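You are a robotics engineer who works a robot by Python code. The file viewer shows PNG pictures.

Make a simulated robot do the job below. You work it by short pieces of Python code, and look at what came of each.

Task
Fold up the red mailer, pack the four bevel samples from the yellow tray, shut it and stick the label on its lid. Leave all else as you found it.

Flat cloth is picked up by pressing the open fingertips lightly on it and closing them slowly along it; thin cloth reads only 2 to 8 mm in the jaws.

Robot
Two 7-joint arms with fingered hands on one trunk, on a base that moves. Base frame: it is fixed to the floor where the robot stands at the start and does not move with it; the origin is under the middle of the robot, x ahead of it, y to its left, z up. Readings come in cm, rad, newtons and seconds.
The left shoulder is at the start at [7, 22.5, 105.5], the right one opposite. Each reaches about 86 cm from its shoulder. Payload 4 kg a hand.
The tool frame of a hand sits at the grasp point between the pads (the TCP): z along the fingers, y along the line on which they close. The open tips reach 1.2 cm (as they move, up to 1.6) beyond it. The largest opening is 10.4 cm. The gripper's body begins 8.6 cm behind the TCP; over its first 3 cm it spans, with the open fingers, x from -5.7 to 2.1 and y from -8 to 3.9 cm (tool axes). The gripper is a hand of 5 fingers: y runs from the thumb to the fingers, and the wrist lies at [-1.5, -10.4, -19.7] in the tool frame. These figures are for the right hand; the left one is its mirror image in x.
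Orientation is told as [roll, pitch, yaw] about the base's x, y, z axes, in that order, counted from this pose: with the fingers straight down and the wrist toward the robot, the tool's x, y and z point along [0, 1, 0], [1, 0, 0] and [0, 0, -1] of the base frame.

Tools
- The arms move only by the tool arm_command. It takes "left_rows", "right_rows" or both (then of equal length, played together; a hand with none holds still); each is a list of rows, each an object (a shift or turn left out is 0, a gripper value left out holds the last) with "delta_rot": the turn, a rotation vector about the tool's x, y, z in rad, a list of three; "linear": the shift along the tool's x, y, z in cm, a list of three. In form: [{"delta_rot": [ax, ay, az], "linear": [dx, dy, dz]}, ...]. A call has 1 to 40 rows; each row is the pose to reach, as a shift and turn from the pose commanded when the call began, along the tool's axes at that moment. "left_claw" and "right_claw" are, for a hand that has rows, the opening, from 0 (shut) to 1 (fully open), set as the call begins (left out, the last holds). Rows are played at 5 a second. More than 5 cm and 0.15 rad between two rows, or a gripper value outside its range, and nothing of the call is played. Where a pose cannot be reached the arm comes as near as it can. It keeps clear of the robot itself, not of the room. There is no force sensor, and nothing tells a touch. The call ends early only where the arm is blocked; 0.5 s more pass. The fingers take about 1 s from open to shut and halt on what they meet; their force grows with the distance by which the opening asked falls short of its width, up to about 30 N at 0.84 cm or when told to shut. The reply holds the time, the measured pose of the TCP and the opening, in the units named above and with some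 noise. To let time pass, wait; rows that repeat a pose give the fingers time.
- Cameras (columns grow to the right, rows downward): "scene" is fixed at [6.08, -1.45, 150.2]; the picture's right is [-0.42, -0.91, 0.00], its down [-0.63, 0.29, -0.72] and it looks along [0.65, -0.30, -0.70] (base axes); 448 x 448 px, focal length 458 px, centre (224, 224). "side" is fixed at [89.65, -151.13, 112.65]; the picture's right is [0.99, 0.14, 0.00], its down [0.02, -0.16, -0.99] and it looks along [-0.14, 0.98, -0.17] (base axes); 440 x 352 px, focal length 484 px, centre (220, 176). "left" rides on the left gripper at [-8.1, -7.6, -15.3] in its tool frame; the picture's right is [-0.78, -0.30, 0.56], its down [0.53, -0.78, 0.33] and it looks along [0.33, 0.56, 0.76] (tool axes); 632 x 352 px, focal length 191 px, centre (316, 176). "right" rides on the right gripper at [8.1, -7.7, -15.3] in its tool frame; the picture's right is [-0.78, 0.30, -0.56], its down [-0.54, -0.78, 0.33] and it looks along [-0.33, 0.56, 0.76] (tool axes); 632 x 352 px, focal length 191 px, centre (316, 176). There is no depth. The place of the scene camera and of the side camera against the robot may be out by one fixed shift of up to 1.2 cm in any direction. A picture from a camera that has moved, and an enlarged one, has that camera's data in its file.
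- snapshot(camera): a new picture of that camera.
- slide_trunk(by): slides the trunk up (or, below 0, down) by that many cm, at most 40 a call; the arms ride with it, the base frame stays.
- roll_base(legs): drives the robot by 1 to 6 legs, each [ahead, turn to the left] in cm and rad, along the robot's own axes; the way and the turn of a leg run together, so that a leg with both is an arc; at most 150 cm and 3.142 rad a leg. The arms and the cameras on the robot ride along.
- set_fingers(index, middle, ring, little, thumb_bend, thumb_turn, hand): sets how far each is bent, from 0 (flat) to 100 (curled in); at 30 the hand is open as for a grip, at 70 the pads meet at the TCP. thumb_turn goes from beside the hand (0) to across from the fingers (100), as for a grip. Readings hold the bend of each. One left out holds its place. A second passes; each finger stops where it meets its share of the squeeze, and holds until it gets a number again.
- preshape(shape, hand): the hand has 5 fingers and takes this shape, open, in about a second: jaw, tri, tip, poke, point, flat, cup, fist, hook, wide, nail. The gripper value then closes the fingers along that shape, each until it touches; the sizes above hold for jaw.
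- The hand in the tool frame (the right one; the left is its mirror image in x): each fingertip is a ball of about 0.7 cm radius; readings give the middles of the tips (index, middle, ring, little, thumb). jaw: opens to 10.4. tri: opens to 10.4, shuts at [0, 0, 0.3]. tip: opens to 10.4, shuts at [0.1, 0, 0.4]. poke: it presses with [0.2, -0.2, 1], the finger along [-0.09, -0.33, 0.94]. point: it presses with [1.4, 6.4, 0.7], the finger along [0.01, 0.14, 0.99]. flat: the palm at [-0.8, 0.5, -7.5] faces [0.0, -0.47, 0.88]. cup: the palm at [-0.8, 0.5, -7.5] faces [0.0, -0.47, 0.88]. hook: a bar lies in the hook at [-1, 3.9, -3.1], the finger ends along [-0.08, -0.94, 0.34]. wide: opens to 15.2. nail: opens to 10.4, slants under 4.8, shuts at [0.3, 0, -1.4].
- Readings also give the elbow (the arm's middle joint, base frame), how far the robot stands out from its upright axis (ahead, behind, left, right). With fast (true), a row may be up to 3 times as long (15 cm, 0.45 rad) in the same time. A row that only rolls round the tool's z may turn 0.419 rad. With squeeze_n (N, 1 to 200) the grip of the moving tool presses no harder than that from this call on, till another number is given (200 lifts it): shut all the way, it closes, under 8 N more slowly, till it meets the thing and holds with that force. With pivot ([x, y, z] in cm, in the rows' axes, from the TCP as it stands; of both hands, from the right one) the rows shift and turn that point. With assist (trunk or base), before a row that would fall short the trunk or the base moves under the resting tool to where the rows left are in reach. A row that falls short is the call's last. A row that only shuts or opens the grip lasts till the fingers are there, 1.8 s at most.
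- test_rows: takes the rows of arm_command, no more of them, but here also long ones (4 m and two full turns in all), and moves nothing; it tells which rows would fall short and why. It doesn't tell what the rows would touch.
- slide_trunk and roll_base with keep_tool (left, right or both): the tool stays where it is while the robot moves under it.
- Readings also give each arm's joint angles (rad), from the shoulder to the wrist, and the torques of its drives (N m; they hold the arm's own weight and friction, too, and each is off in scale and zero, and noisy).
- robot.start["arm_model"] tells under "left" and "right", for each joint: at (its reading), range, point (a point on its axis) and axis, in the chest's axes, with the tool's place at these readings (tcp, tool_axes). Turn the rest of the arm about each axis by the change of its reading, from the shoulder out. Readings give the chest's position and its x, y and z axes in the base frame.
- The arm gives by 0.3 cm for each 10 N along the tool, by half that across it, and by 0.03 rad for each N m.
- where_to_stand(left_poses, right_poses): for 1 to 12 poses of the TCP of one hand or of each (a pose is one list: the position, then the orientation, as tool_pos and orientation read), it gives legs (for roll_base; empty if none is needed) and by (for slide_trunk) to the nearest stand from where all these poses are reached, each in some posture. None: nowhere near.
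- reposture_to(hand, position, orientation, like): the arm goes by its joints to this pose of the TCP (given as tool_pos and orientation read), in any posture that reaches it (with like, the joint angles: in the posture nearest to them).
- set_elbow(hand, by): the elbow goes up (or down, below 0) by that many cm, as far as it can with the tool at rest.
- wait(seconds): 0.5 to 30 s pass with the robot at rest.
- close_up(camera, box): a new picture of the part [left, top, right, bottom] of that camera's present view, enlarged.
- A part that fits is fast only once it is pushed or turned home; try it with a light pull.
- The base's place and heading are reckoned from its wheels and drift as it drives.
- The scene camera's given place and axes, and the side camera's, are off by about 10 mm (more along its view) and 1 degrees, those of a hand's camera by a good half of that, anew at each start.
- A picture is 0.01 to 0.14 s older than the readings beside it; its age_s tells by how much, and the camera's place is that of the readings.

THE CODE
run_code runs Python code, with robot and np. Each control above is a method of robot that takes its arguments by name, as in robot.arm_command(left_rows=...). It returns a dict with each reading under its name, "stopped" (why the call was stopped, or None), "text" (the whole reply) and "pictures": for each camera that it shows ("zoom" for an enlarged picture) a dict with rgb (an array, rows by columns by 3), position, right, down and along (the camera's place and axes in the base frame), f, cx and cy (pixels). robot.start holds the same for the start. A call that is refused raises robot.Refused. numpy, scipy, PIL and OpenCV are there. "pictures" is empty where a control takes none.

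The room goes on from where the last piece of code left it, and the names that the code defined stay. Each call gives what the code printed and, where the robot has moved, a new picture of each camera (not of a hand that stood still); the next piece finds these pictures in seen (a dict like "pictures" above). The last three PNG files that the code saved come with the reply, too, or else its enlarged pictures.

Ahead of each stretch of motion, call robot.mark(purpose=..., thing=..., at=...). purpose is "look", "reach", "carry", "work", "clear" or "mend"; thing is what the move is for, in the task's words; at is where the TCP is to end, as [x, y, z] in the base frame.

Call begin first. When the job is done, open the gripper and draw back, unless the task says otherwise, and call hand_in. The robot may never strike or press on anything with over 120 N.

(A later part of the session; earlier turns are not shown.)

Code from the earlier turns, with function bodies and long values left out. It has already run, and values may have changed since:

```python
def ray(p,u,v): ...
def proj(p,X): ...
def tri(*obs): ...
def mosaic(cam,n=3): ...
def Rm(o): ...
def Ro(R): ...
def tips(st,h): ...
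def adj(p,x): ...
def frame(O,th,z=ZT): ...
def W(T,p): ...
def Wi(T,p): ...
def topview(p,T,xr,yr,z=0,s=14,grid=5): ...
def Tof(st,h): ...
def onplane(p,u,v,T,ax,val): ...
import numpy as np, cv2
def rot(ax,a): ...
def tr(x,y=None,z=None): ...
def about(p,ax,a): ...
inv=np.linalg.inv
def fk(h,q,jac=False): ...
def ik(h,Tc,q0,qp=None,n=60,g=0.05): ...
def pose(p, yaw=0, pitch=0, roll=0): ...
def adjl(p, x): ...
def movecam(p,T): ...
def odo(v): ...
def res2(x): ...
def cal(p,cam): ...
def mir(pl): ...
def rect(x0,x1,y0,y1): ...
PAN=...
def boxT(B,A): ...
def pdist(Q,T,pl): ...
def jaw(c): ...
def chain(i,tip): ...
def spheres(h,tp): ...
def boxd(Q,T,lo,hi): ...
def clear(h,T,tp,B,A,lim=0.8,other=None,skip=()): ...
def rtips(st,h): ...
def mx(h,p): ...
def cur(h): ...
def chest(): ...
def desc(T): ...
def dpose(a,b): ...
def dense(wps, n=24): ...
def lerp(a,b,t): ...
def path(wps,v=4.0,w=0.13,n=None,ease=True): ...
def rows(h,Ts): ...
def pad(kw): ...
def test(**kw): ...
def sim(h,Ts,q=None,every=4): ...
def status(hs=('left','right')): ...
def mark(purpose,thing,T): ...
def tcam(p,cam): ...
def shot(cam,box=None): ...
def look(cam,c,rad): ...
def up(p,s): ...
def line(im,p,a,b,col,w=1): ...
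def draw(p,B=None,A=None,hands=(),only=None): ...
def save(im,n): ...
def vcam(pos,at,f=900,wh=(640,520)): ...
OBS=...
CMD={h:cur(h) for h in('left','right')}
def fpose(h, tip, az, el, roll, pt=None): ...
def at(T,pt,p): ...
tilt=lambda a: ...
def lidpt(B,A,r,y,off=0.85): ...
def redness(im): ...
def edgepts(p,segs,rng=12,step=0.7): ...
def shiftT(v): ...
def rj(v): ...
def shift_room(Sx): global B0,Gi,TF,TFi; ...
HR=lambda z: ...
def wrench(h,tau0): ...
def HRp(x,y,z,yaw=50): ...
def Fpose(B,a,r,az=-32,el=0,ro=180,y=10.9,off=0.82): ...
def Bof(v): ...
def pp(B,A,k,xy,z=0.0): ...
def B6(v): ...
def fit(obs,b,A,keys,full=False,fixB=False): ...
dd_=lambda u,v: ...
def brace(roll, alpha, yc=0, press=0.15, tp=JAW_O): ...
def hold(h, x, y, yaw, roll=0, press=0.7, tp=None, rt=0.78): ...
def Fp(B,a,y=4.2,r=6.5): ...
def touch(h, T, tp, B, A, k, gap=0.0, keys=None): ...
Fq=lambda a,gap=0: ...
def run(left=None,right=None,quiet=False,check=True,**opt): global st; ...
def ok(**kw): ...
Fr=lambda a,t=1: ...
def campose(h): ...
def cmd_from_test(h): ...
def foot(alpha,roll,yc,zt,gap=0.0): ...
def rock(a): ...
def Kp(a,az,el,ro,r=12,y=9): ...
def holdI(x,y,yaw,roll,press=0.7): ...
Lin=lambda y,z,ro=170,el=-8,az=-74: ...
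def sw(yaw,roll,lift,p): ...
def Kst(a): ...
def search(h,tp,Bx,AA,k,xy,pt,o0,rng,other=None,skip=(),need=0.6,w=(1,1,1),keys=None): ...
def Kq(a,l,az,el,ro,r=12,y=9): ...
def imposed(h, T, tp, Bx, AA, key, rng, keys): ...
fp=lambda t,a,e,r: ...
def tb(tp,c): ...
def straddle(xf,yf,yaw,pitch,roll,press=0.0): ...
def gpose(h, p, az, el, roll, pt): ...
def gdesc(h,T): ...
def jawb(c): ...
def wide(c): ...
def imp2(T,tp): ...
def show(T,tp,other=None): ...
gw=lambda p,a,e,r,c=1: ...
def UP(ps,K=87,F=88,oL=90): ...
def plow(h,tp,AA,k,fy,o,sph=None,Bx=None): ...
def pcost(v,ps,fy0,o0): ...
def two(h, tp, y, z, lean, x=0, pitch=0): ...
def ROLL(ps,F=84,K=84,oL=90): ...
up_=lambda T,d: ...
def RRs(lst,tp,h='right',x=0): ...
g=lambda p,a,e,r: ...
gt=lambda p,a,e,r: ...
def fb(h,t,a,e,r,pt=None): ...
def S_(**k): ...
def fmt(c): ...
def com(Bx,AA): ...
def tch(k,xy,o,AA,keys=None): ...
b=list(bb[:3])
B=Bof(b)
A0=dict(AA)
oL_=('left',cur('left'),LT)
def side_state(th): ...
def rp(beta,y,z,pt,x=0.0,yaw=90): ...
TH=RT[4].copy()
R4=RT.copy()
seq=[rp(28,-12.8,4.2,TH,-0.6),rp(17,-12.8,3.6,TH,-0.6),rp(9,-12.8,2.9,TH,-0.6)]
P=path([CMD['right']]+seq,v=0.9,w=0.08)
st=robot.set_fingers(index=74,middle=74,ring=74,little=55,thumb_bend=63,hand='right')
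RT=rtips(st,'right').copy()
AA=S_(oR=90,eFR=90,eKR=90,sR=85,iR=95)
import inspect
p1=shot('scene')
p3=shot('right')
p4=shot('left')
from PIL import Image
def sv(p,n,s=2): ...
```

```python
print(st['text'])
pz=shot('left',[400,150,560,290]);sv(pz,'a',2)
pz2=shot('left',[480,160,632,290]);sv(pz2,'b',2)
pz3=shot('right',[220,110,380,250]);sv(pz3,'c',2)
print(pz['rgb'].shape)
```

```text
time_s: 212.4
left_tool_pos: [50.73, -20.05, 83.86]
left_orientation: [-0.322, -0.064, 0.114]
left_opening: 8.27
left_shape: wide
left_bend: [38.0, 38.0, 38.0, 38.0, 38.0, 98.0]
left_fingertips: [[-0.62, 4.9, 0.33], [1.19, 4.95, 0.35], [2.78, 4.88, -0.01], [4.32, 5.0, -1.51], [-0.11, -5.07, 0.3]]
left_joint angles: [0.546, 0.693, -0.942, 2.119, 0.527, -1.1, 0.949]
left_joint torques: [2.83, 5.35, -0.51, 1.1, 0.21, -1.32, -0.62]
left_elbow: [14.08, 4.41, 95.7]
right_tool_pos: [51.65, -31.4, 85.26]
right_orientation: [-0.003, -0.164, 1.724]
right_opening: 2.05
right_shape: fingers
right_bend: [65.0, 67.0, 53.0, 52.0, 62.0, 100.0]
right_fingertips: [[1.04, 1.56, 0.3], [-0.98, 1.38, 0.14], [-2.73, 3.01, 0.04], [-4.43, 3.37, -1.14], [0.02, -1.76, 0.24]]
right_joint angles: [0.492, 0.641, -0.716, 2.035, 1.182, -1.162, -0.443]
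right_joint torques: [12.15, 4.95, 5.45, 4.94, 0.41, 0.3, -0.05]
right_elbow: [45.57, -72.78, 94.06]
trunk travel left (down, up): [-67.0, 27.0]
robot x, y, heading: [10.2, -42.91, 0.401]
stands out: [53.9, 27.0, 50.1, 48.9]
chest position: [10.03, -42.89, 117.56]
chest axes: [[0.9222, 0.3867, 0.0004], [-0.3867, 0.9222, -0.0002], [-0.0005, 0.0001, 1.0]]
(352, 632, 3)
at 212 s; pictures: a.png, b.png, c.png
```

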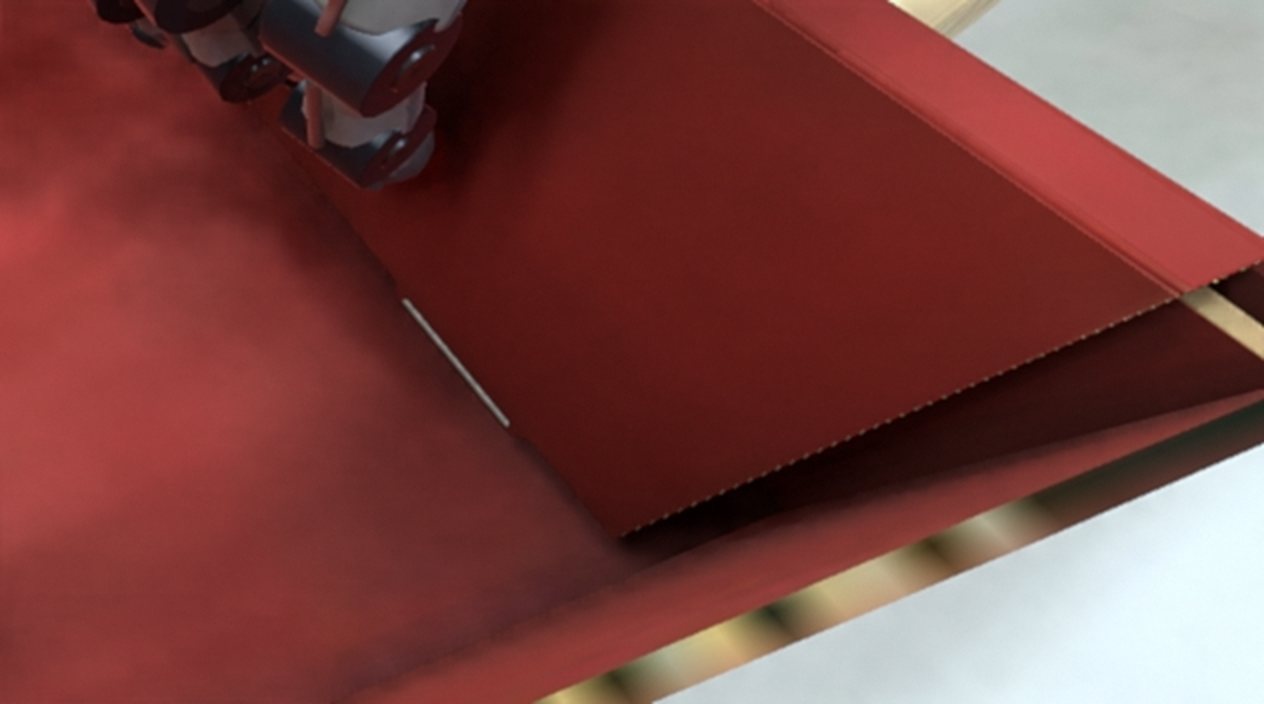

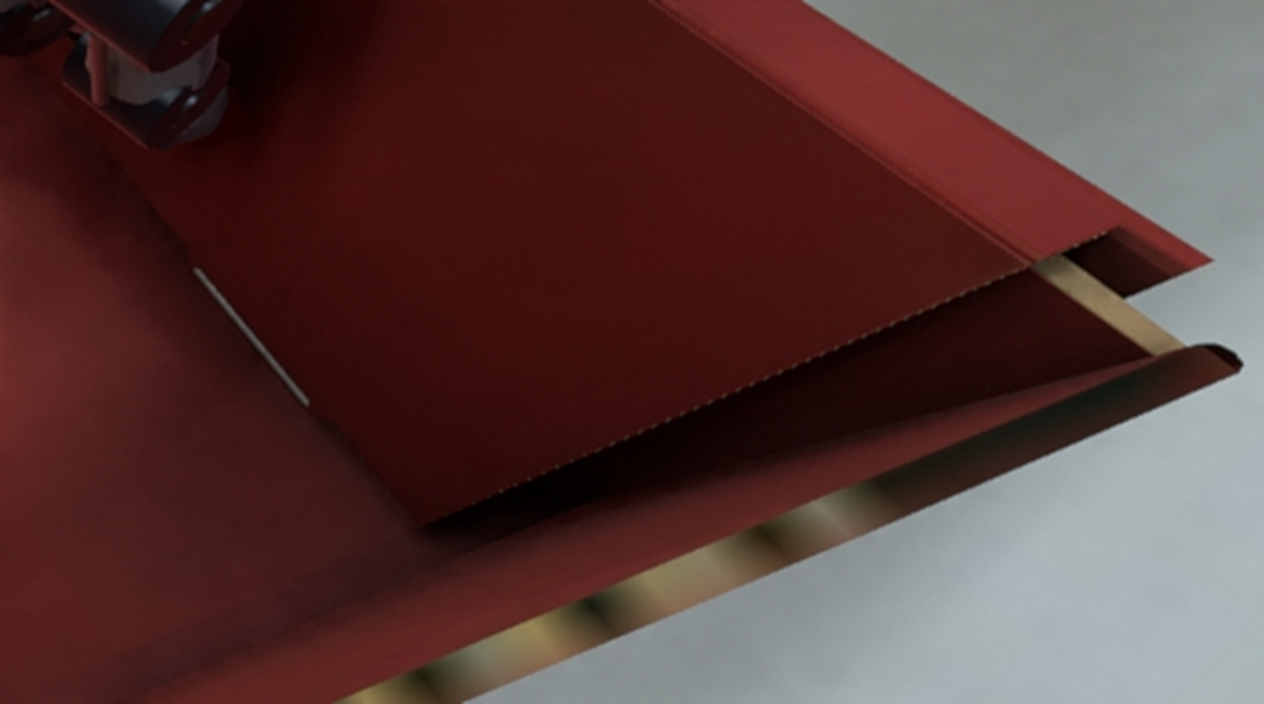

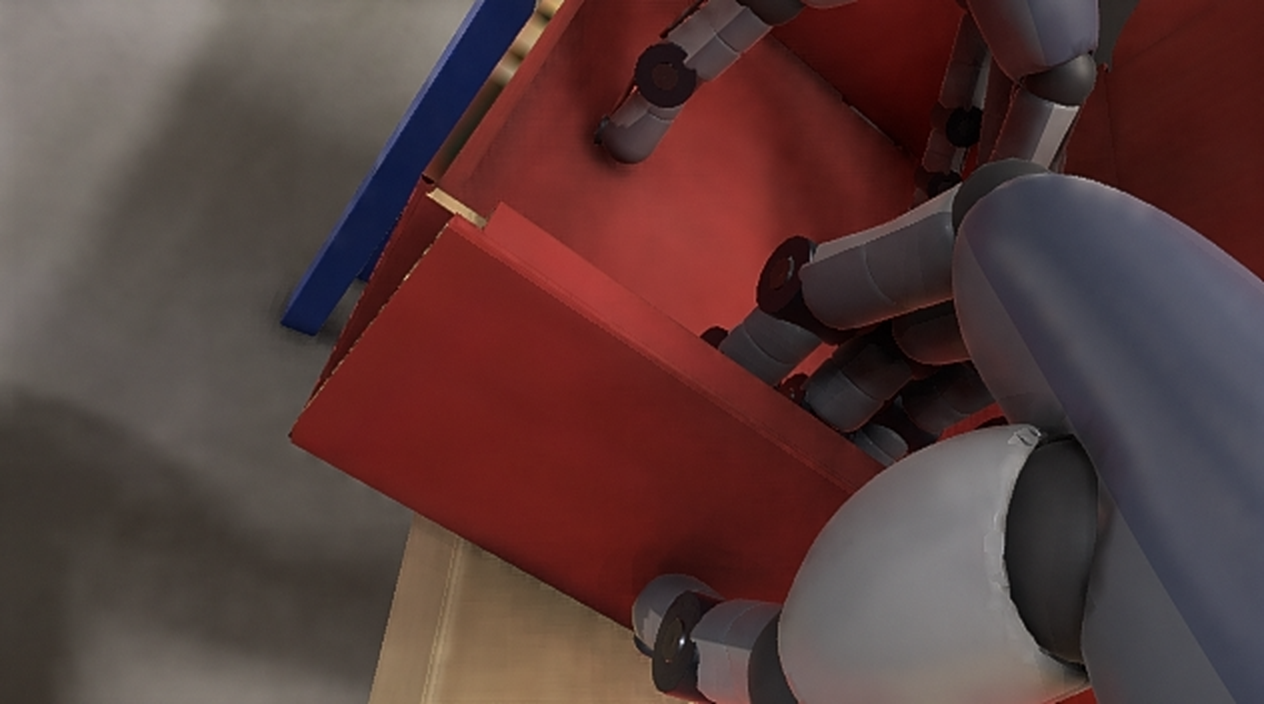

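```python
print({k:(v[0],v[1],v[2]) for k,v in PAN.items() if k in('oR','sR','iR')})
Ac=dict(A0,oR=90,sR=70,iR=100,eFR=90,eKR=90)
RT=rtips(st,'right')
for dz in (0,-0.5,-1,-1.5):
    T=up_(cur('right'),[0,0,dz])
    print(dz,fmt(clear('right',T,RT,B,Ac,1.5,other=('left',cur('left'),rtips(st,'left')))))
print(W(inv(B)@cur('right'),RT).round(2))
pl=shot('left');pr=shot('right')
save(draw(up(pz,2),B,Ac,only=['oR','sR','iR','base'] ),'a')
```

```text
{'oR': ('base', (0, -12.05), (-1, 0, 0)), 'sR': ('oR', (0, -19.7), (-1, 0, 0)), 'iR': ('sR', (0, -20.25), (-1, 0, 0))}
0 {'eFR': ('thumb2', 0.18), 'eKR': ('thumb2', 0.83), 'oR': ('thumb2', -0.02), 'iR': ('middle2', 0.04)}
-0.5 {'base': ('thumb2', 1.37), 'eFR': ('thumb2', 0.18), 'eKR': ('thumb2', 0.79), 'oR': ('thumb2', -0.02), 'iR': ('middle2', -0.05), 'table': ('thumb2', 1.39)}
-1 {'base': ('thumb2', 0.92), 'eFR': ('thumb2', 0.18), 'eKR': ('thumb2', 0.76), 'oR': ('thumb2', -0.02), 'sR': ('palm', 1.21), 'iR': ('middle2', -0.13), 'table': ('thumb2', 0.89)}
-1.5 {'base': ('thumb2', 0.5), 'eFR': ('thumb2', 0.19), 'eKR': ('thumb2', 0.75), 'oR': ('thumb2', -0.02), 'sR': ('palm', 0.71), 'iR': ('middle2', -0.22), 'table': ('thumb2', 0.39)}
[[ -1.7   -9.64   3.17]
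 [  0.32  -9.84   3.31]
 [  2.07  -8.25   3.68]
 [  3.76  -8.08   4.9 ]
 [ -0.67 -12.93   2.69]]
Traceback (most recent call last):
  File "code144", line 10, in <module>
    save(draw(up(pz,2),B,Ac,only=['oR','sR','iR','base'] ),'a')
    ~~~~^^^^^^^^^^^^^^^^^^^^^^^^^^^^^^^^^^^^^^^^^^^^^^^^^^^^^^^
ValueError: unknown file extension:
at 212 s; pictures: none, as the robot has not moved
```

```python
T=up_(CMD['right'],[0,-0.6,-1.0])
mark('work','red mailer: press the right inner wall out against the ears',T)
run(right=[lerp(CMD['right'],T,s) for s in (0.35,0.7,1,1,1,1)],right_claw=0.0)
RT=rtips(st,'right');print(W(inv(B)@cur('right'),RT).round(2))
pz=shot('left',[400,150,560,290]);sv(pz,'a',2)
```

```text
t 213.8
right ([3.48, -5.47, 3.2], [77.6, 10.1, -0.5]) err [0.07 0.08 0.91] [ 1.  -0.7  0.3] open 1.68 [66.0, 66.0, 65.0, 66.0, 64.0, 100.0] 
   q [0.475, 0.66, -0.707, 2.039, 1.196, -1.141, -0.471] tau [6.79, 8.66, 2.38, 1.26, -0.94, -1.2, -0.14] elb [-18. -42.  12.] 
   tips [[3.22, -3.93, 3.18], [4.83, -4.31, 3.27], [6.53, -4.7, 3.47], [8.0, -5.13, 4.78], [3.25, -6.68, 2.96]]
[[ -1.09 -10.31   3.18]
 [  0.57 -10.32   3.27]
 [  2.31 -10.33   3.47]
 [  3.83 -10.42   4.78]
 [ -0.46 -12.99   2.96]]
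at 214 s; pictures: scene, right, side, a.png
```

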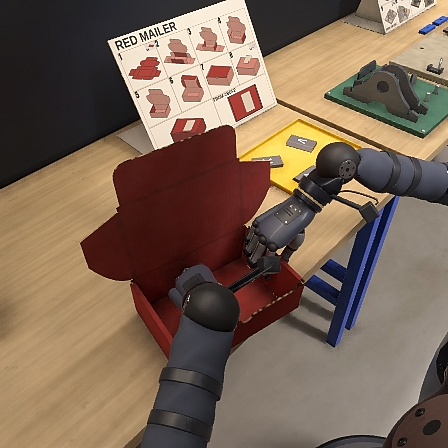

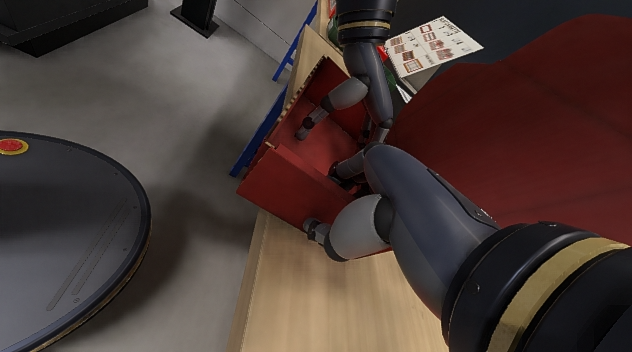

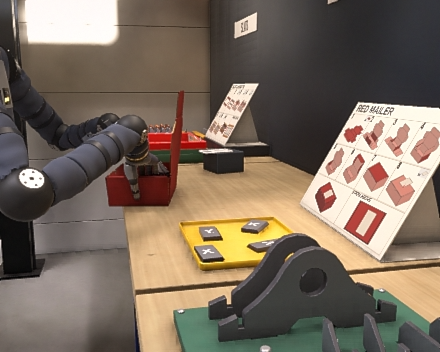

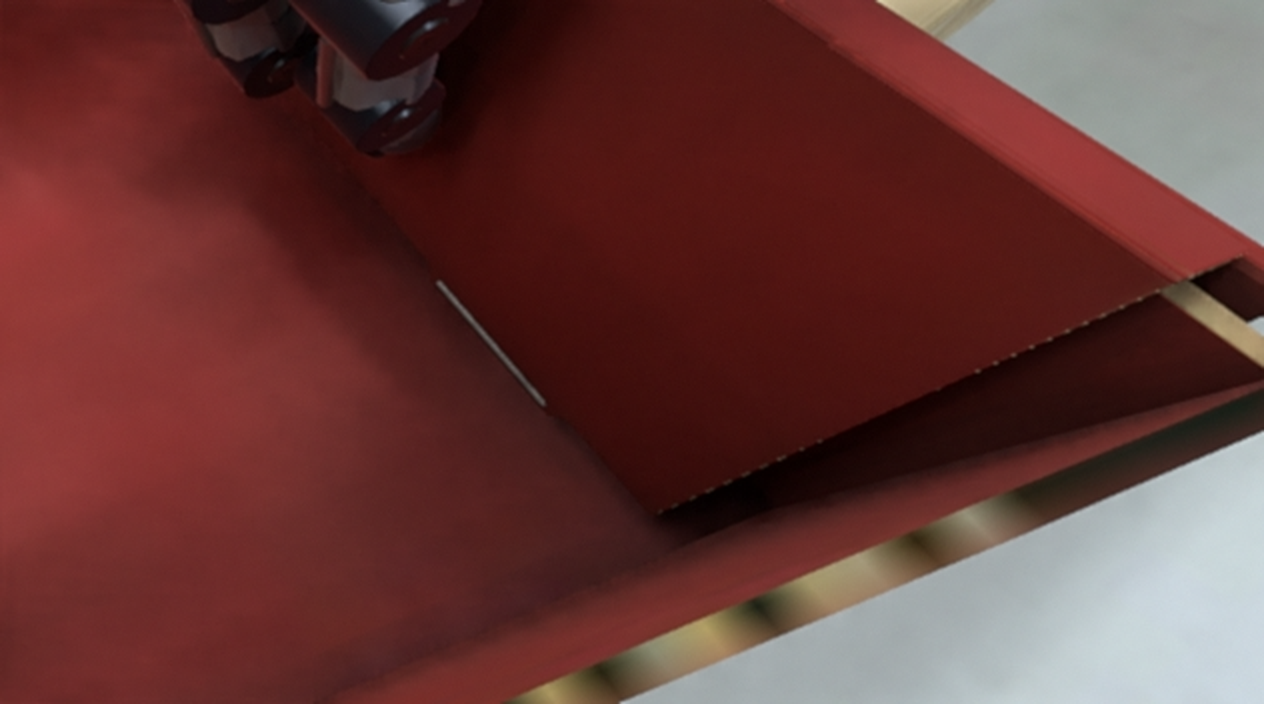

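```python
T=up_(CMD['right'],[0,-0.2,1.2])
mark('work','red mailer: press the right inner wall out against the ears',T)
run(right=[lerp(CMD['right'],T,s) for s in (0.5,1,1,1)],right_claw=0.0)
RT=rtips(st,'right');print(W(inv(B)@cur('right'),RT).round(2))
pz=shot('left',[400,150,560,290]);sv(pz,'a',2)
```

```text
t 215.1
right ([3.33, -5.73, 3.27], [77.3, 9.2, -0.1]) err [-0.04  0.01 -0.22] [ 0.2 -0.1  0.1] open 0.97 [69.0, 69.0, 67.0, 67.0, 67.0, 100.0] 
   q [0.483, 0.665, -0.707, 2.049, 1.197, -1.161, -0.45] tau [14.49, 4.94, 7.51, 5.59, 0.31, 1.04, 0.02] elb [-17. -42.  12.] 
   tips [[2.7, -4.6, 3.11], [4.64, -4.91, 3.16], [6.36, -5.22, 3.46], [7.77, -5.69, 4.69], [3.18, -6.48, 3.08]]
[[ -1.45 -11.07   3.11]
 [  0.51 -10.95   3.16]
 [  2.26 -10.87   3.46]
 [  3.74 -11.01   4.69]
 [ -0.57 -12.8    3.08]]
at 215 s; pictures: scene, right, side, a.png
```

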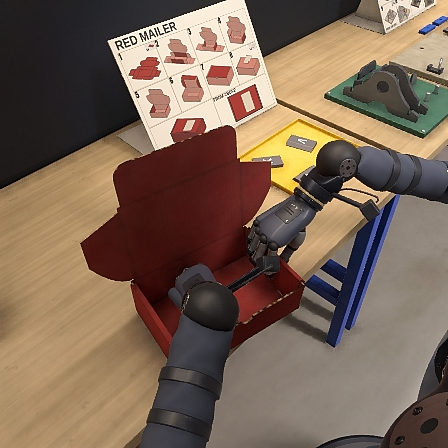

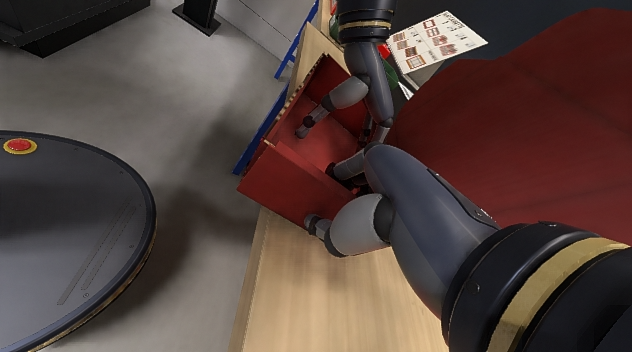

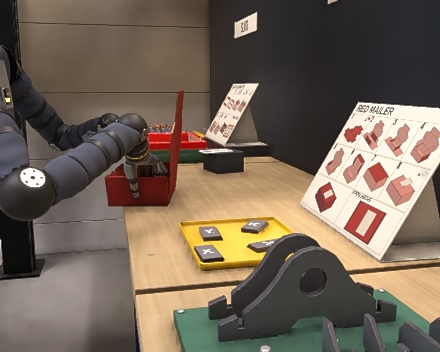

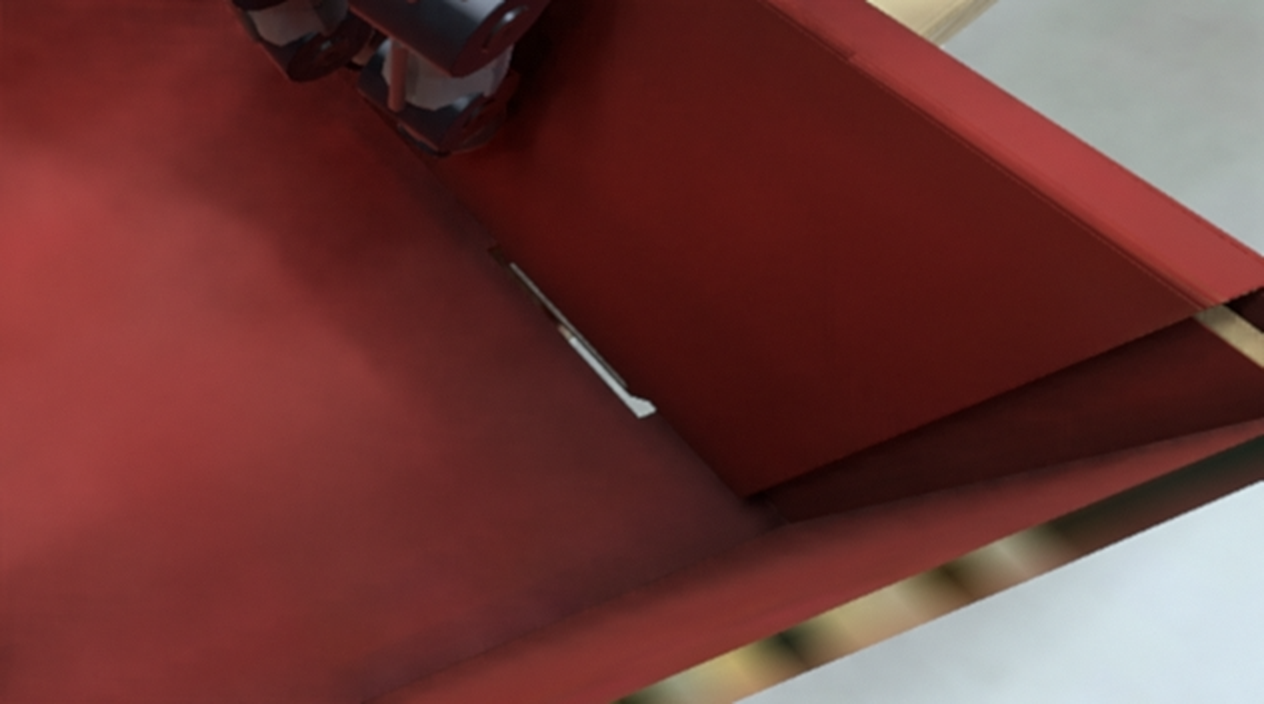

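```python
za=shot('left',[430,185,510,245]);sv(za,'a',2)
T=up_(CMD['right'],[0,0,-1.2])
mark('work','red mailer: press the right inner wall down into its slots',T)
run(right=[lerp(CMD['right'],T,s) for s in (0.4,0.75,1,1)])
RT=rtips(st,'right');print(W(inv(B)@cur('right'),RT).round(2))
zb=shot('left',[430,185,510,245]);sv(zb,'b',2)
```

```text
t 216.1
right ([3.08, -5.65, 3.15], [77.7, 9.5, -0.3]) err [-0.29  0.09  0.86] [ 0.4 -0.4  0.4] open 1.05 [70.0, 70.0, 68.0, 67.0, 67.0, 100.0] 
   q [0.478, 0.665, -0.709, 2.042, 1.197, -1.148, -0.468] tau [8.26, 6.52, 2.68, 0.7, -1.13, -0.38, -0.14] elb [-18. -42.  12.] 
   tips [[2.68, -4.52, 2.96], [4.32, -4.92, 3.15], [6.01, -5.18, 3.38], [7.6, -5.64, 4.61], [3.01, -6.42, 2.87]]
[[ -1.49 -11.     2.96]
 [  0.2  -11.03   3.15]
 [  1.91 -10.91   3.38]
 [  3.56 -11.     4.61]
 [ -0.74 -12.78   2.87]]
at 216 s; pictures: scene, side, a.png, b.png
```

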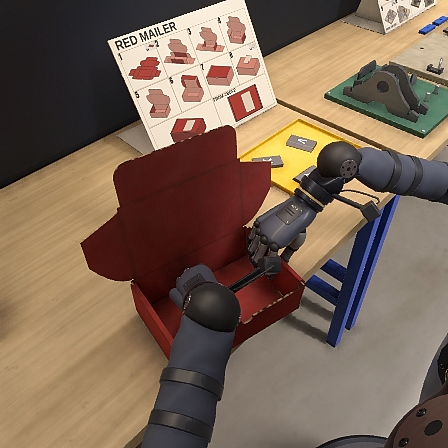

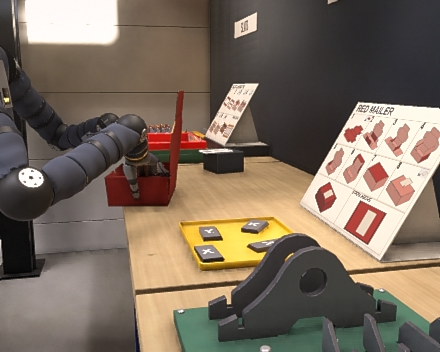

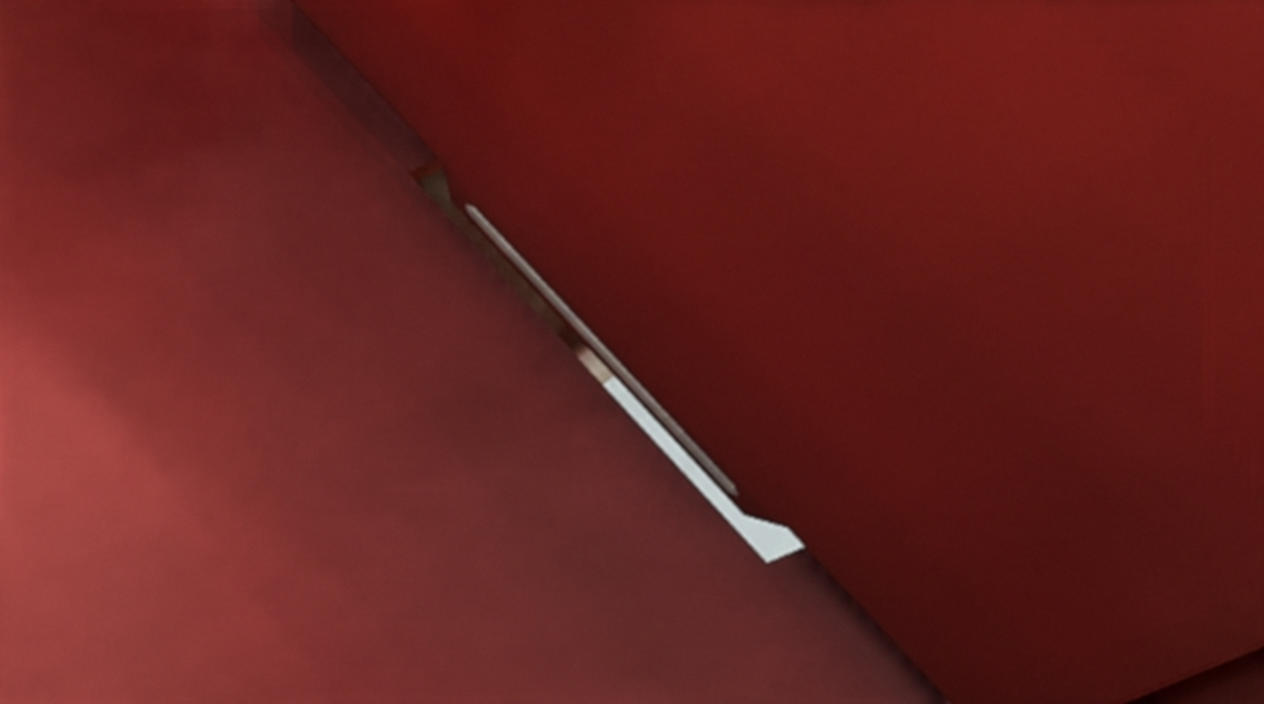

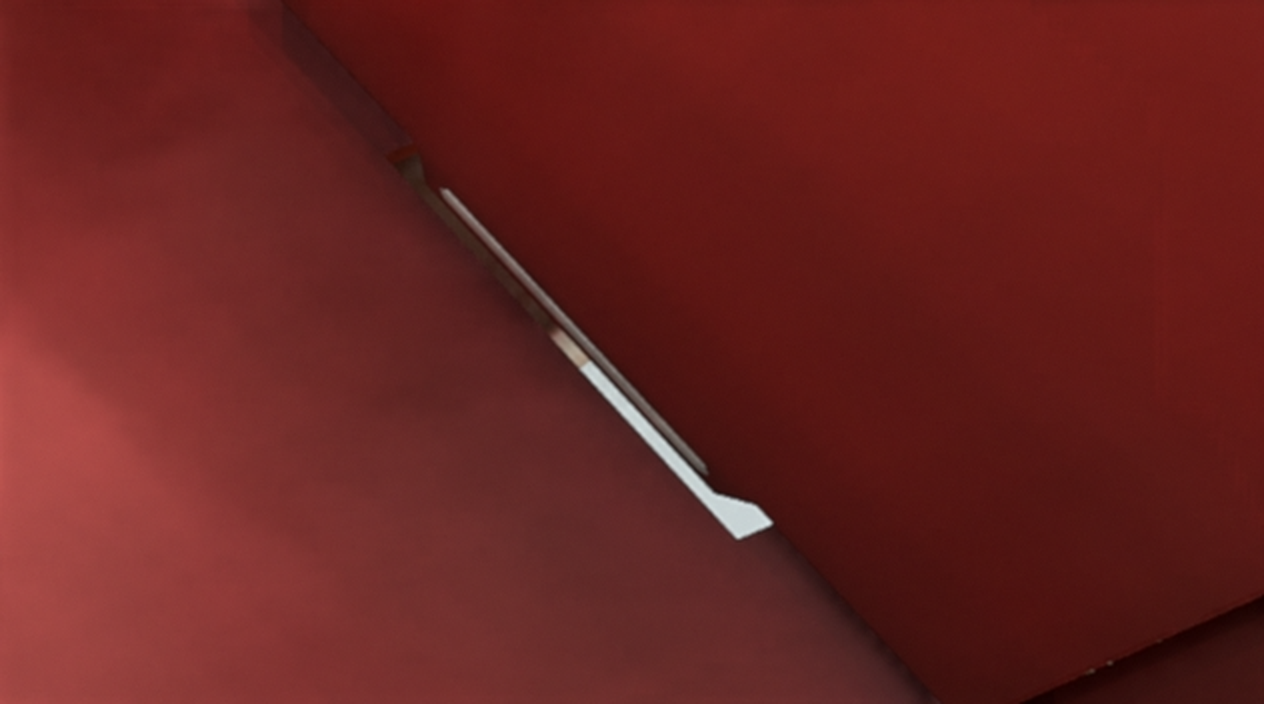

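```python
Ac=dict(A0,oR=90,sR=76,iR=104.5,eFR=90,eKR=90)
C_,R_,N_=spheres('right',RT)
Tc=inv(B)@cur('right');print(desc(Tc))
Ts=boxT(np.eye(4),Ac)
print(W(Ts['sR'],[[0,-19.7,0],[0,-20.25,0]]))
for db in (0,10,20,30,-10):
  for z in (2.2,1.8,1.4):
    T=tr([Tc[0,3],Tc[1,3],z])@rot('x',db)@tr(-Tc[:3,3])@Tc
    P=W(T,C_);d=pdist(P,Ts['sR'],PAN['sR'][3])-R_;i=d.argmin()
    print(db,z,desc(T)[1],N_[i],round(d[i],2),P[i].round(1),fmt(clear('right',B@T,RT,B,Ac,0.8,other=('left',cur('left'),rtips(st,'left')))))
```

```text
([-0.85, -12.02, 3.15], [90.5, 9.5, -0.3])
[[  0.         -12.05         7.75      ]
 [  0.         -11.51633735   7.88305704]]
0 2.2 [90.5, 9.5, -0.3] index0 0.18 [ -1.9 -10.4   8. ] {'eFR': ('index2', 0.03), 'eKR': ('little2', 0.03), 'oR': ('thumb2', -0.17), 'sR': ('index0', 0.18), 'iR': ('middle2', -0.28)}
0 1.8 [90.5, 9.5, -0.3] little0 0.04 [  3.8 -10.7   8.5] {'base': ('index2', 0.69), 'eFR': ('index2', 0.03), 'eKR': ('little2', 0.03), 'oR': ('thumb2', -0.17), 'sR': ('little0', 0.04), 'iR': ('middle2', -0.28), 'table': ('thumb2', 0.72)}
0 1.4 [90.5, 9.5, -0.3] little0 -0.12 [  3.8 -10.7   8.1] {'base': ('index2', 0.29), 'eFR': ('index2', 0.03), 'eKR': ('little2', 0.03), 'oR': ('thumb2', -0.17), 'sR': ('little0', -0.12), 'iR': ('middle2', -0.28), 'table': ('thumb2', 0.32)}
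10 2.2 [90.5, 19.5, -0.4] index0 -0.72 [ -1.9 -11.3   7.7] {'eFR': ('index0', -0.31), 'eKR': ('little2', -0.24), 'oR': ('index0', -0.26), 'sR': ('index0', -0.72), 'iR': ('index0', -0.79)}
10 1.8 [90.5, 19.5, -0.4] index0 -0.85 [ -1.9 -11.4   7.8] {'base': ('thumb2', 0.56), 'eFR': ('index0', -0.38), 'eKR': ('little0', -0.36), 'oR': ('little0', -0.35), 'sR': ('index0', -0.85), 'iR': ('index0', -0.87), 'table': ('thumb2', 0.59)}
10 1.4 [90.5, 19.5, -0.4] index0 -0.92 [ -2.  -11.5   7.9] {'base': ('thumb2', 0.22), 'eFR': ('index0', -0.46), 'eKR': ('little0', -0.63), 'oR': ('little0', -0.5), 'sR': ('index0', -0.92), 'iR': ('little0', -0.93), 'table': ('thumb2', 0.19)}
20 2.2 [90.5, 29.5, -0.5] little0 -0.9 [  3.7 -11.9   7.7] {'base': ('thumb2', 0.78), 'eFR': ('index0', -0.92), 'eKR': ('little0', -0.78), 'oR': ('index0', -0.89), 'sR': ('little0', -0.9), 'iR': ('little0', -0.92)}
20 1.8 [90.5, 29.5, -0.5] ring0 -0.82 [  2.  -11.4   7.9] {'base': ('thumb2', 0.42), 'eFR': ('index0', -0.92), 'eKR': ('little0', -0.89), 'oR': ('index0', -0.89), 'sR': ('ring0', -0.82), 'iR': ('little0', -0.93), 'table': ('thumb2', 0.48)}
20 1.4 [90.5, 29.5, -0.5] ring0 -0.94 [  2.  -11.7   7.9] {'base': ('thumb2', 0.08), 'eFR': ('index0', -0.92), 'eKR': ('little0', -0.89), 'oR': ('index0', -0.89), 'sR': ('ring0', -0.94), 'iR': ('little0', -0.93), 'table': ('thumb2', 0.08)}
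30 2.2 [90.6, 39.5, -0.6] middle0 -0.96 [  0.1 -11.7   7.8] {'base': ('thumb2', 0.66), 'eFR': ('index1', -0.83), 'eKR': ('little1', -0.87), 'oR': ('index1', -0.9), 'sR': ('middle0', -0.96), 'iR': ('index1', -0.87), 'table': ('thumb2', 0.78)}
30 1.8 [90.6, 39.5, -0.6] middle0 -0.93 [  0.1 -12.    7.8] {'base': ('thumb2', 0.28), 'eFR': ('index1', -0.83), 'eKR': ('little1', -0.87), 'oR': ('ring0', -0.94), 'sR': ('middle0', -0.93), 'iR': ('index1', -0.86), 'table': ('thumb2', 0.38)}
30 1.4 [90.6, 39.5, -0.6] middle0 -0.66 [  0.1 -12.4   7.8] {'base': ('thumb2', -0.06), 'eFR': ('index1', -0.83), 'eKR': ('little1', -0.87), 'oR': ('ring0', -0.94), 'sR': ('middle0', -0.66), 'iR': ('ring0', -0.86), 'table': ('thumb2', -0.02)}
-10 2.2 [90.4, -0.5, -0.3] little0 1.1 [ 3.8 -9.5  8.5] {'eFR': ('index2', -0.02), 'eKR': ('middle2', 0.09), 'oR': ('thumb2', -0.13), 'iR': ('index2', -0.3)}
-10 1.8 [90.4, -0.5, -0.3] palm 0.91 [  3.9 -10.6  10. ] {'base': ('index2', 0.52), 'eFR': ('index2', -0.02), 'eKR': ('middle2', 0.07), 'oR': ('thumb2', -0.13), 'iR': ('index2', -0.29), 'table': ('index2', 0.72)}
-10 1.4 [90.4, -0.5, -0.3] palm 0.55 [  3.9 -10.6   9.6] {'base': ('index2', 0.12), 'eFR': ('index2', -0.01), 'eKR': ('middle2', 0.08), 'oR': ('thumb2', -0.13), 'sR': ('palm', 0.55), 'iR': ('index2', -0.29), 'table': ('index2', 0.32)}
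at 216 s; pictures: none, as the robot has not moved
```

```python
T=up_(CMD['right'],[0,0,-0.9])
mark('work','red mailer: press the right inner wall down into its slots',T)
run(right=[lerp(CMD['right'],T,s) for s in (0.4,0.75,1,1)],right_claw=0.0,squeeze_n=18)
RT=rtips(st,'right');print(W(inv(B)@cur('right'),RT).round(2))
zc=shot('left',[430,185,510,245]);sv(zc,'a',2)
pz=shot('left',[400,130,632,290]);sv(pz,'b',2)
```

```text
t 217.4
right ([3.15, -5.8, 2.94], [77.7, 9.7, -0.9]) err [-0.22 -0.06  1.55] [ 0.5 -1.   0.3] open 1.2 [68.0, 68.0, 67.0, 67.0, 67.0, 100.0] 
   q [0.471, 0.667, -0.709, 2.039, 1.194, -1.138, -0.48] tau [2.95, 6.81, -1.32, -1.71, -1.27, -1.07, -0.15] elb [-18. -42.  12.] 
   tips [[2.81, -4.57, 2.82], [4.46, -4.78, 2.86], [6.11, -5.25, 3.23], [7.51, -5.62, 4.38], [3.0, -6.44, 2.71]]
[[ -1.35 -11.03   2.82]
 [  0.31 -10.87   2.86]
 [  2.02 -10.96   3.23]
 [  3.46 -11.01   4.38]
 [ -0.75 -12.81   2.71]]
at 217 s; pictures: scene, side, a.png, b.png
```

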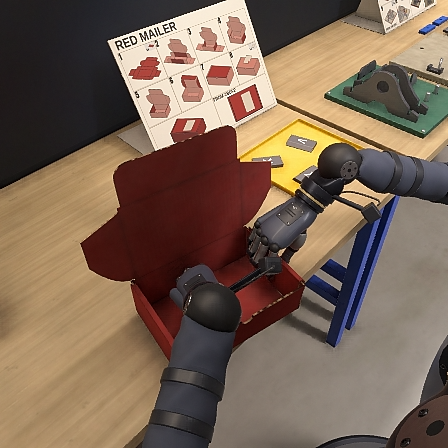

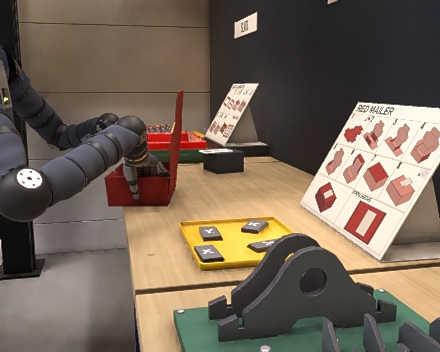

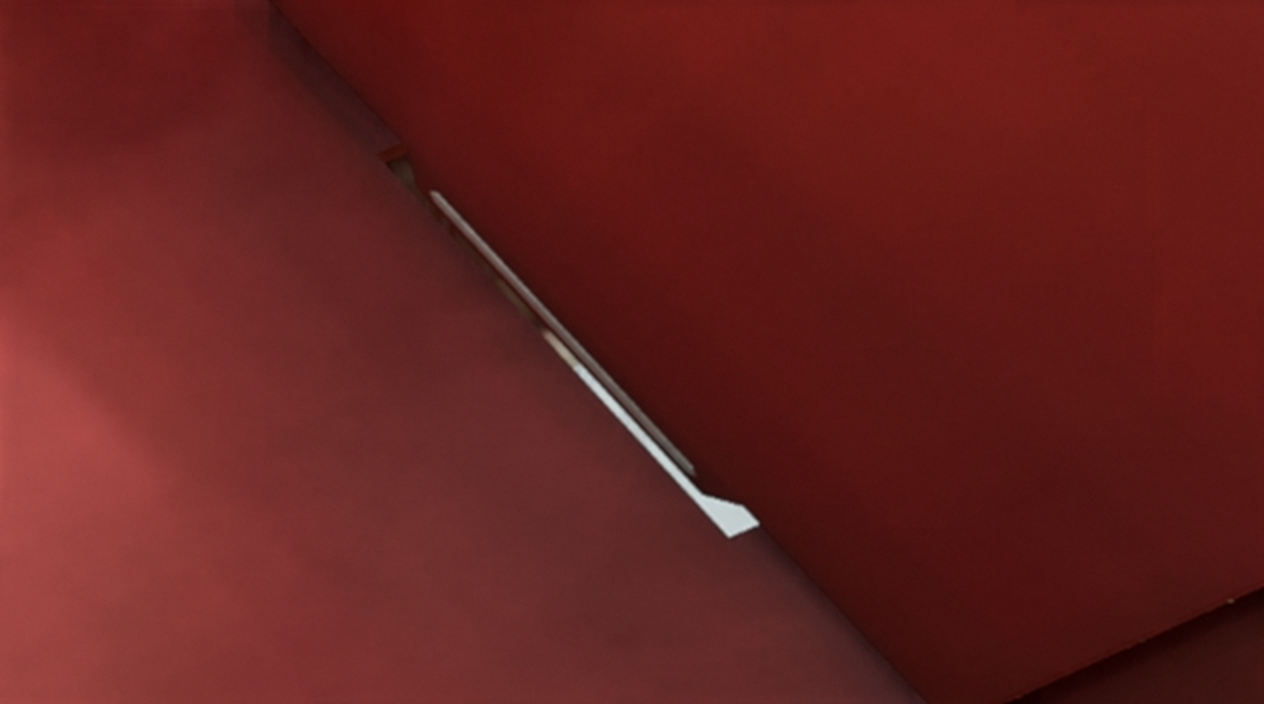

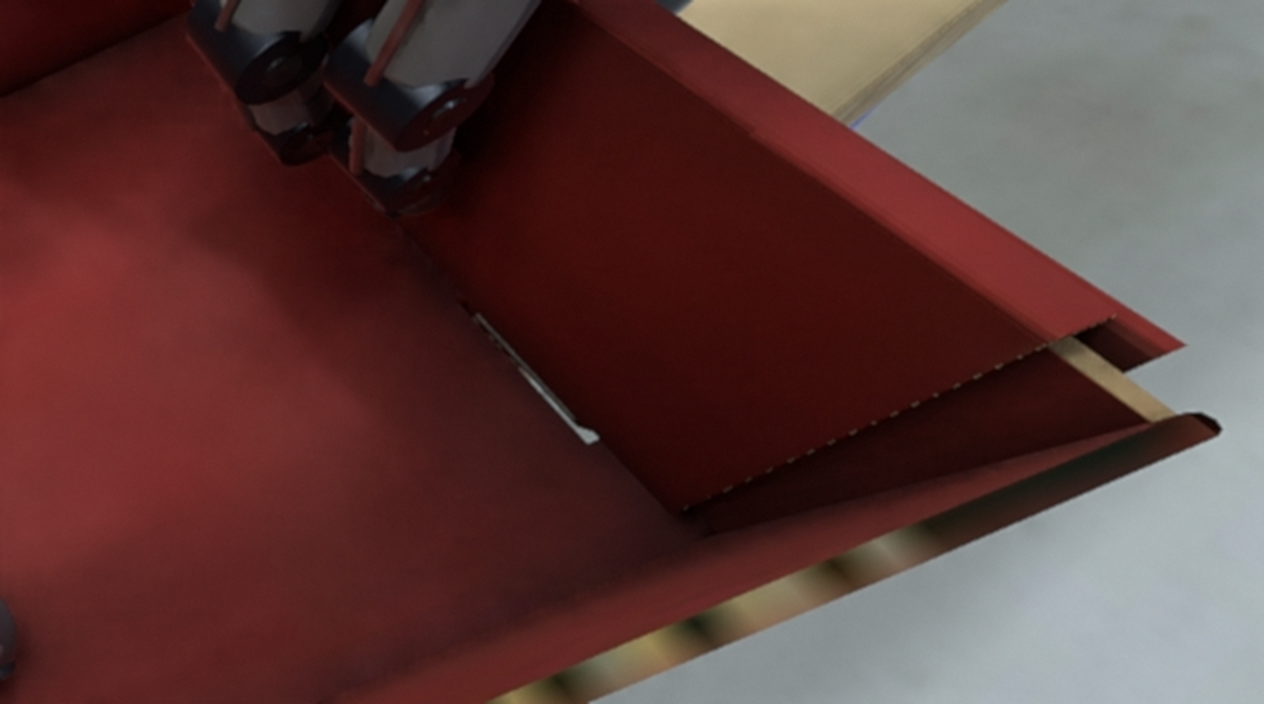

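```python
T=up_(CMD['right'],[0,0,1.0])
mark('work','red mailer: press the right inner wall down into its slots',T)
zd=shot('left',[570,185,632,235]);sv(zd,'a',2)
ze=shot('right',[255,130,295,160]);sv(ze,'b',2)
print(zd['f'],zd['cx'],zd['cy'])
```

```text
1346.6 -1592.6 -63.4
at 217 s; pictures: a.png, b.png
```

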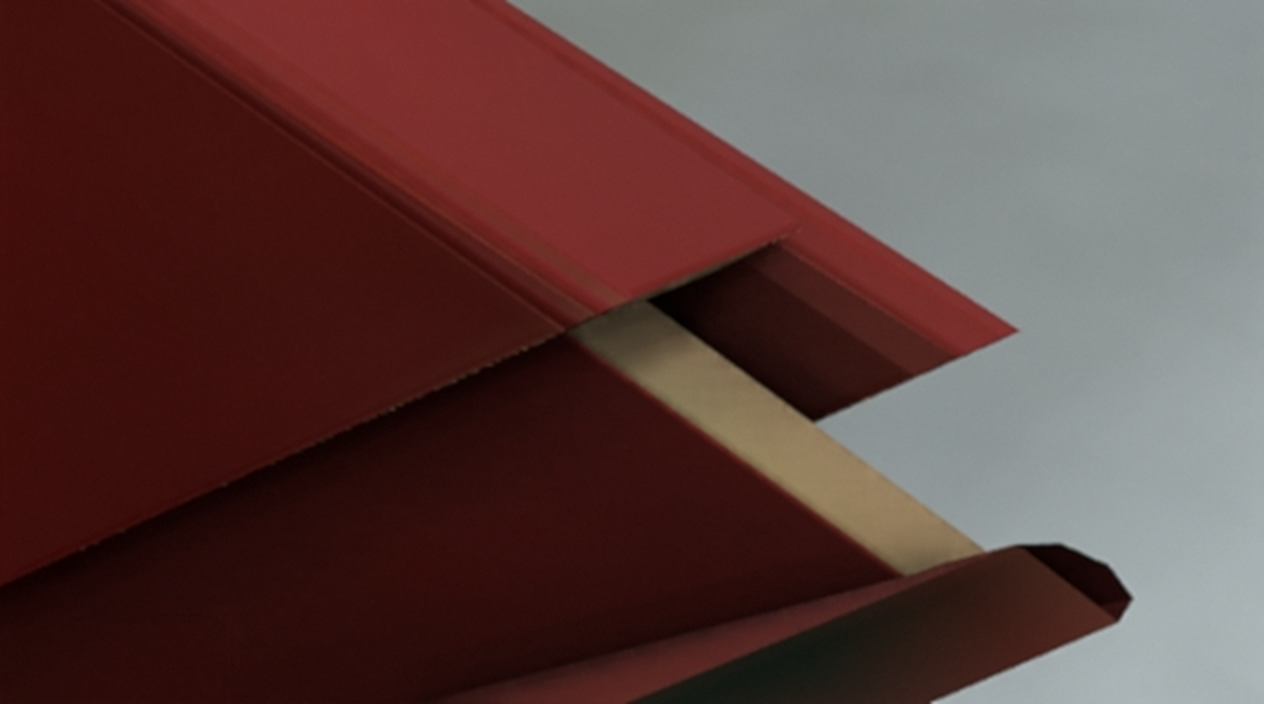

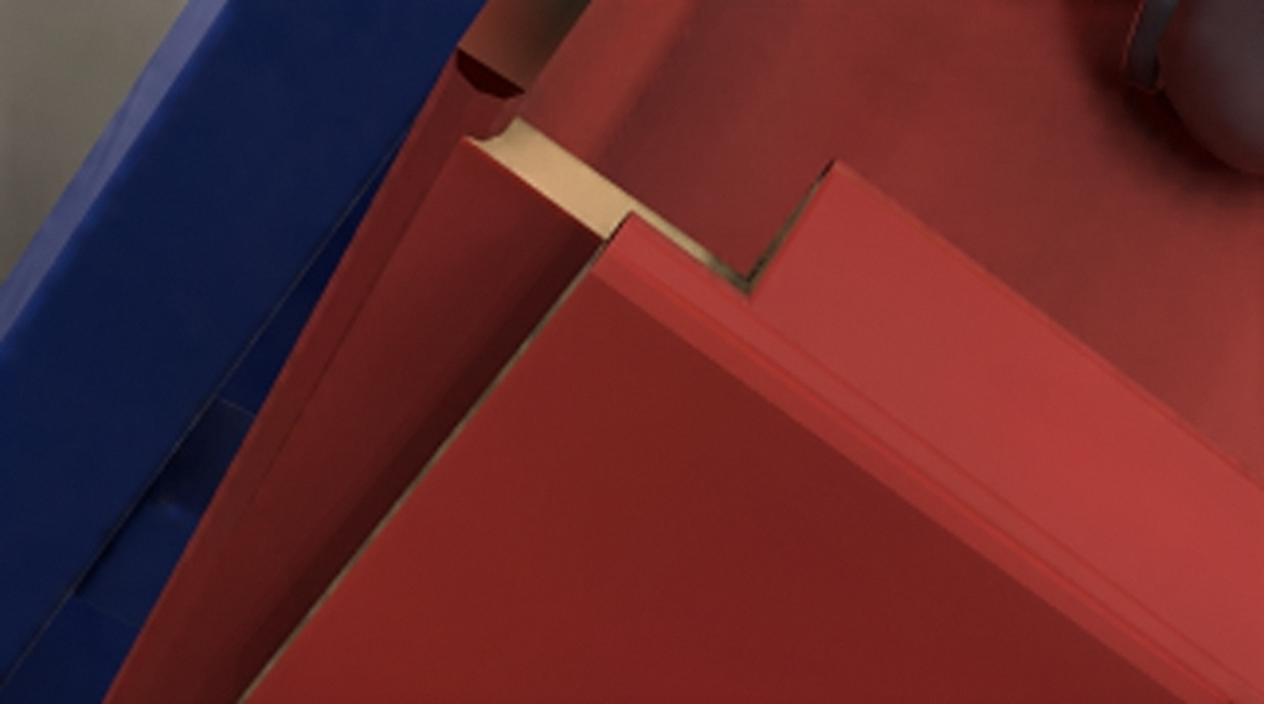

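```python
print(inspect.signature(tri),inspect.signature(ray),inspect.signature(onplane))
def tri2(obs):
    M=np.zeros((3,3));v=np.zeros(3)
    for p,uv in obs:
        d=p['along']+p['right']*(uv[0]-p['cx'])/p['f']+p['down']*(uv[1]-p['cy'])/p['f'];d/=np.linalg.norm(d)
        Q=np.eye(3)-np.outer(d,d);M+=Q;v+=Q@p['position']
    X=np.linalg.solve(M,v);return X,[np.round((proj(p,X)-uv)/p['f']*((X-p['position'])@p['along']),2).tolist() for p,uv in obs]
for a_,b_ in (((620,306),(835,158)),((795,230),(750,297)),((1018,330),(612,240))):
    X,r=tri2([(zd,np.array(a_)/2),(ze,np.array(b_)/2)]);print(W(inv(B),X).round(2),r)
print(W(inv(B),zd['position']),W(inv(B),ze['position']))
```

```text
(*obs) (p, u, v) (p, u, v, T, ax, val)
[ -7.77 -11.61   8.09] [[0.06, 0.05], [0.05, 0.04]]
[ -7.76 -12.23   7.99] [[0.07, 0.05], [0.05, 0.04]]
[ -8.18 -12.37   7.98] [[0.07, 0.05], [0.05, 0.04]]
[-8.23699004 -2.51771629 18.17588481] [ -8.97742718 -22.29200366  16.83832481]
at 217 s; pictures: none, as the robot has not moved
```

```python
b1=[11.0,0.0,0.0];B1=Bof(b1)
print(B.round(3),B1.round(3))
R0_=up_(CMD['right'],[0,0,1.5]);L0_=up_(CMD['left'],[0,0,2.0])
def mv(s):
    return Bof(np.array(b)*(1-s)+np.array(b1)*s)@inv(B)
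ss=[0.05,0.17,0.34,0.53,0.72,0.87,0.97,1]
Rw=[lerp(CMD['right'],R0_,0.6),R0_]+[mv(s)@R0_ for s in ss]
Lw=[lerp(CMD['left'],L0_,0.6),L0_]+[mv(s)@L0_ for s in ss]
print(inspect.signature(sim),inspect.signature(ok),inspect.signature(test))
print(robot.test_rows(left_rows=rows('left',Lw),right_rows=rows('right',Rw))['text'])
print(fmt(clear('left',up_(cur('left'),[0,0,1]),rtips(st,'left'),B,Ac,2.5)))
print(OBS)
```

```text
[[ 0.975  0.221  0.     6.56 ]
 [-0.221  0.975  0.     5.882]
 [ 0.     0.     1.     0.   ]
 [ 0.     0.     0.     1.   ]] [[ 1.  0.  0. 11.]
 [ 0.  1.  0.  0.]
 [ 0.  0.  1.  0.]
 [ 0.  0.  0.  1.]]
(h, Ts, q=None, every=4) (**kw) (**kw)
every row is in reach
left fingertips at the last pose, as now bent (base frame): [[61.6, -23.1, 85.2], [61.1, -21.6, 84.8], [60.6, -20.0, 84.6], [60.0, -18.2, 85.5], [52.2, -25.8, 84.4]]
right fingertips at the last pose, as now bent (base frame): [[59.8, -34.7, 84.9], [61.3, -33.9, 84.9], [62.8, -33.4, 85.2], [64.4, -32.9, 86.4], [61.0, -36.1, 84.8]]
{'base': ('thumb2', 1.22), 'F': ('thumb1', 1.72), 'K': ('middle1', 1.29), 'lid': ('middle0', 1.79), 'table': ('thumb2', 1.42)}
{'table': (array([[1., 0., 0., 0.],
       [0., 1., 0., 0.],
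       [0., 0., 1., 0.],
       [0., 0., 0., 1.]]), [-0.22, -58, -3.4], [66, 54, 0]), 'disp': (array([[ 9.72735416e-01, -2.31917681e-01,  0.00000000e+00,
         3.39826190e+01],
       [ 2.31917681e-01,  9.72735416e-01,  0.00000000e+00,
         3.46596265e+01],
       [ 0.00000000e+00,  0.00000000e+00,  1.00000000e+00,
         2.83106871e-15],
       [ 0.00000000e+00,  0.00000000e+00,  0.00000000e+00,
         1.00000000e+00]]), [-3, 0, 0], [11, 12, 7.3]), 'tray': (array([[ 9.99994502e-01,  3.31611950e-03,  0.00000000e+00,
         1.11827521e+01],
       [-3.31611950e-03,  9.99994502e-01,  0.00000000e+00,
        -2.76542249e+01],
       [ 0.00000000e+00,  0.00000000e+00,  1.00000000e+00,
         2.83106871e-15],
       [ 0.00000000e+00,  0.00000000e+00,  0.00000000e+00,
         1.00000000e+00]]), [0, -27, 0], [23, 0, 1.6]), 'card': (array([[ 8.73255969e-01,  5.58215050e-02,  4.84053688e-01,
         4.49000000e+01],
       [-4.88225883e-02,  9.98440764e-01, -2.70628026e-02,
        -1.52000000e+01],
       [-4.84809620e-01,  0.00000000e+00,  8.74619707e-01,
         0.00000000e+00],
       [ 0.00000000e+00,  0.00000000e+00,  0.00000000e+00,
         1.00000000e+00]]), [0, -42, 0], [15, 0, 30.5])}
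at 217 s; pictures: scene, side
```

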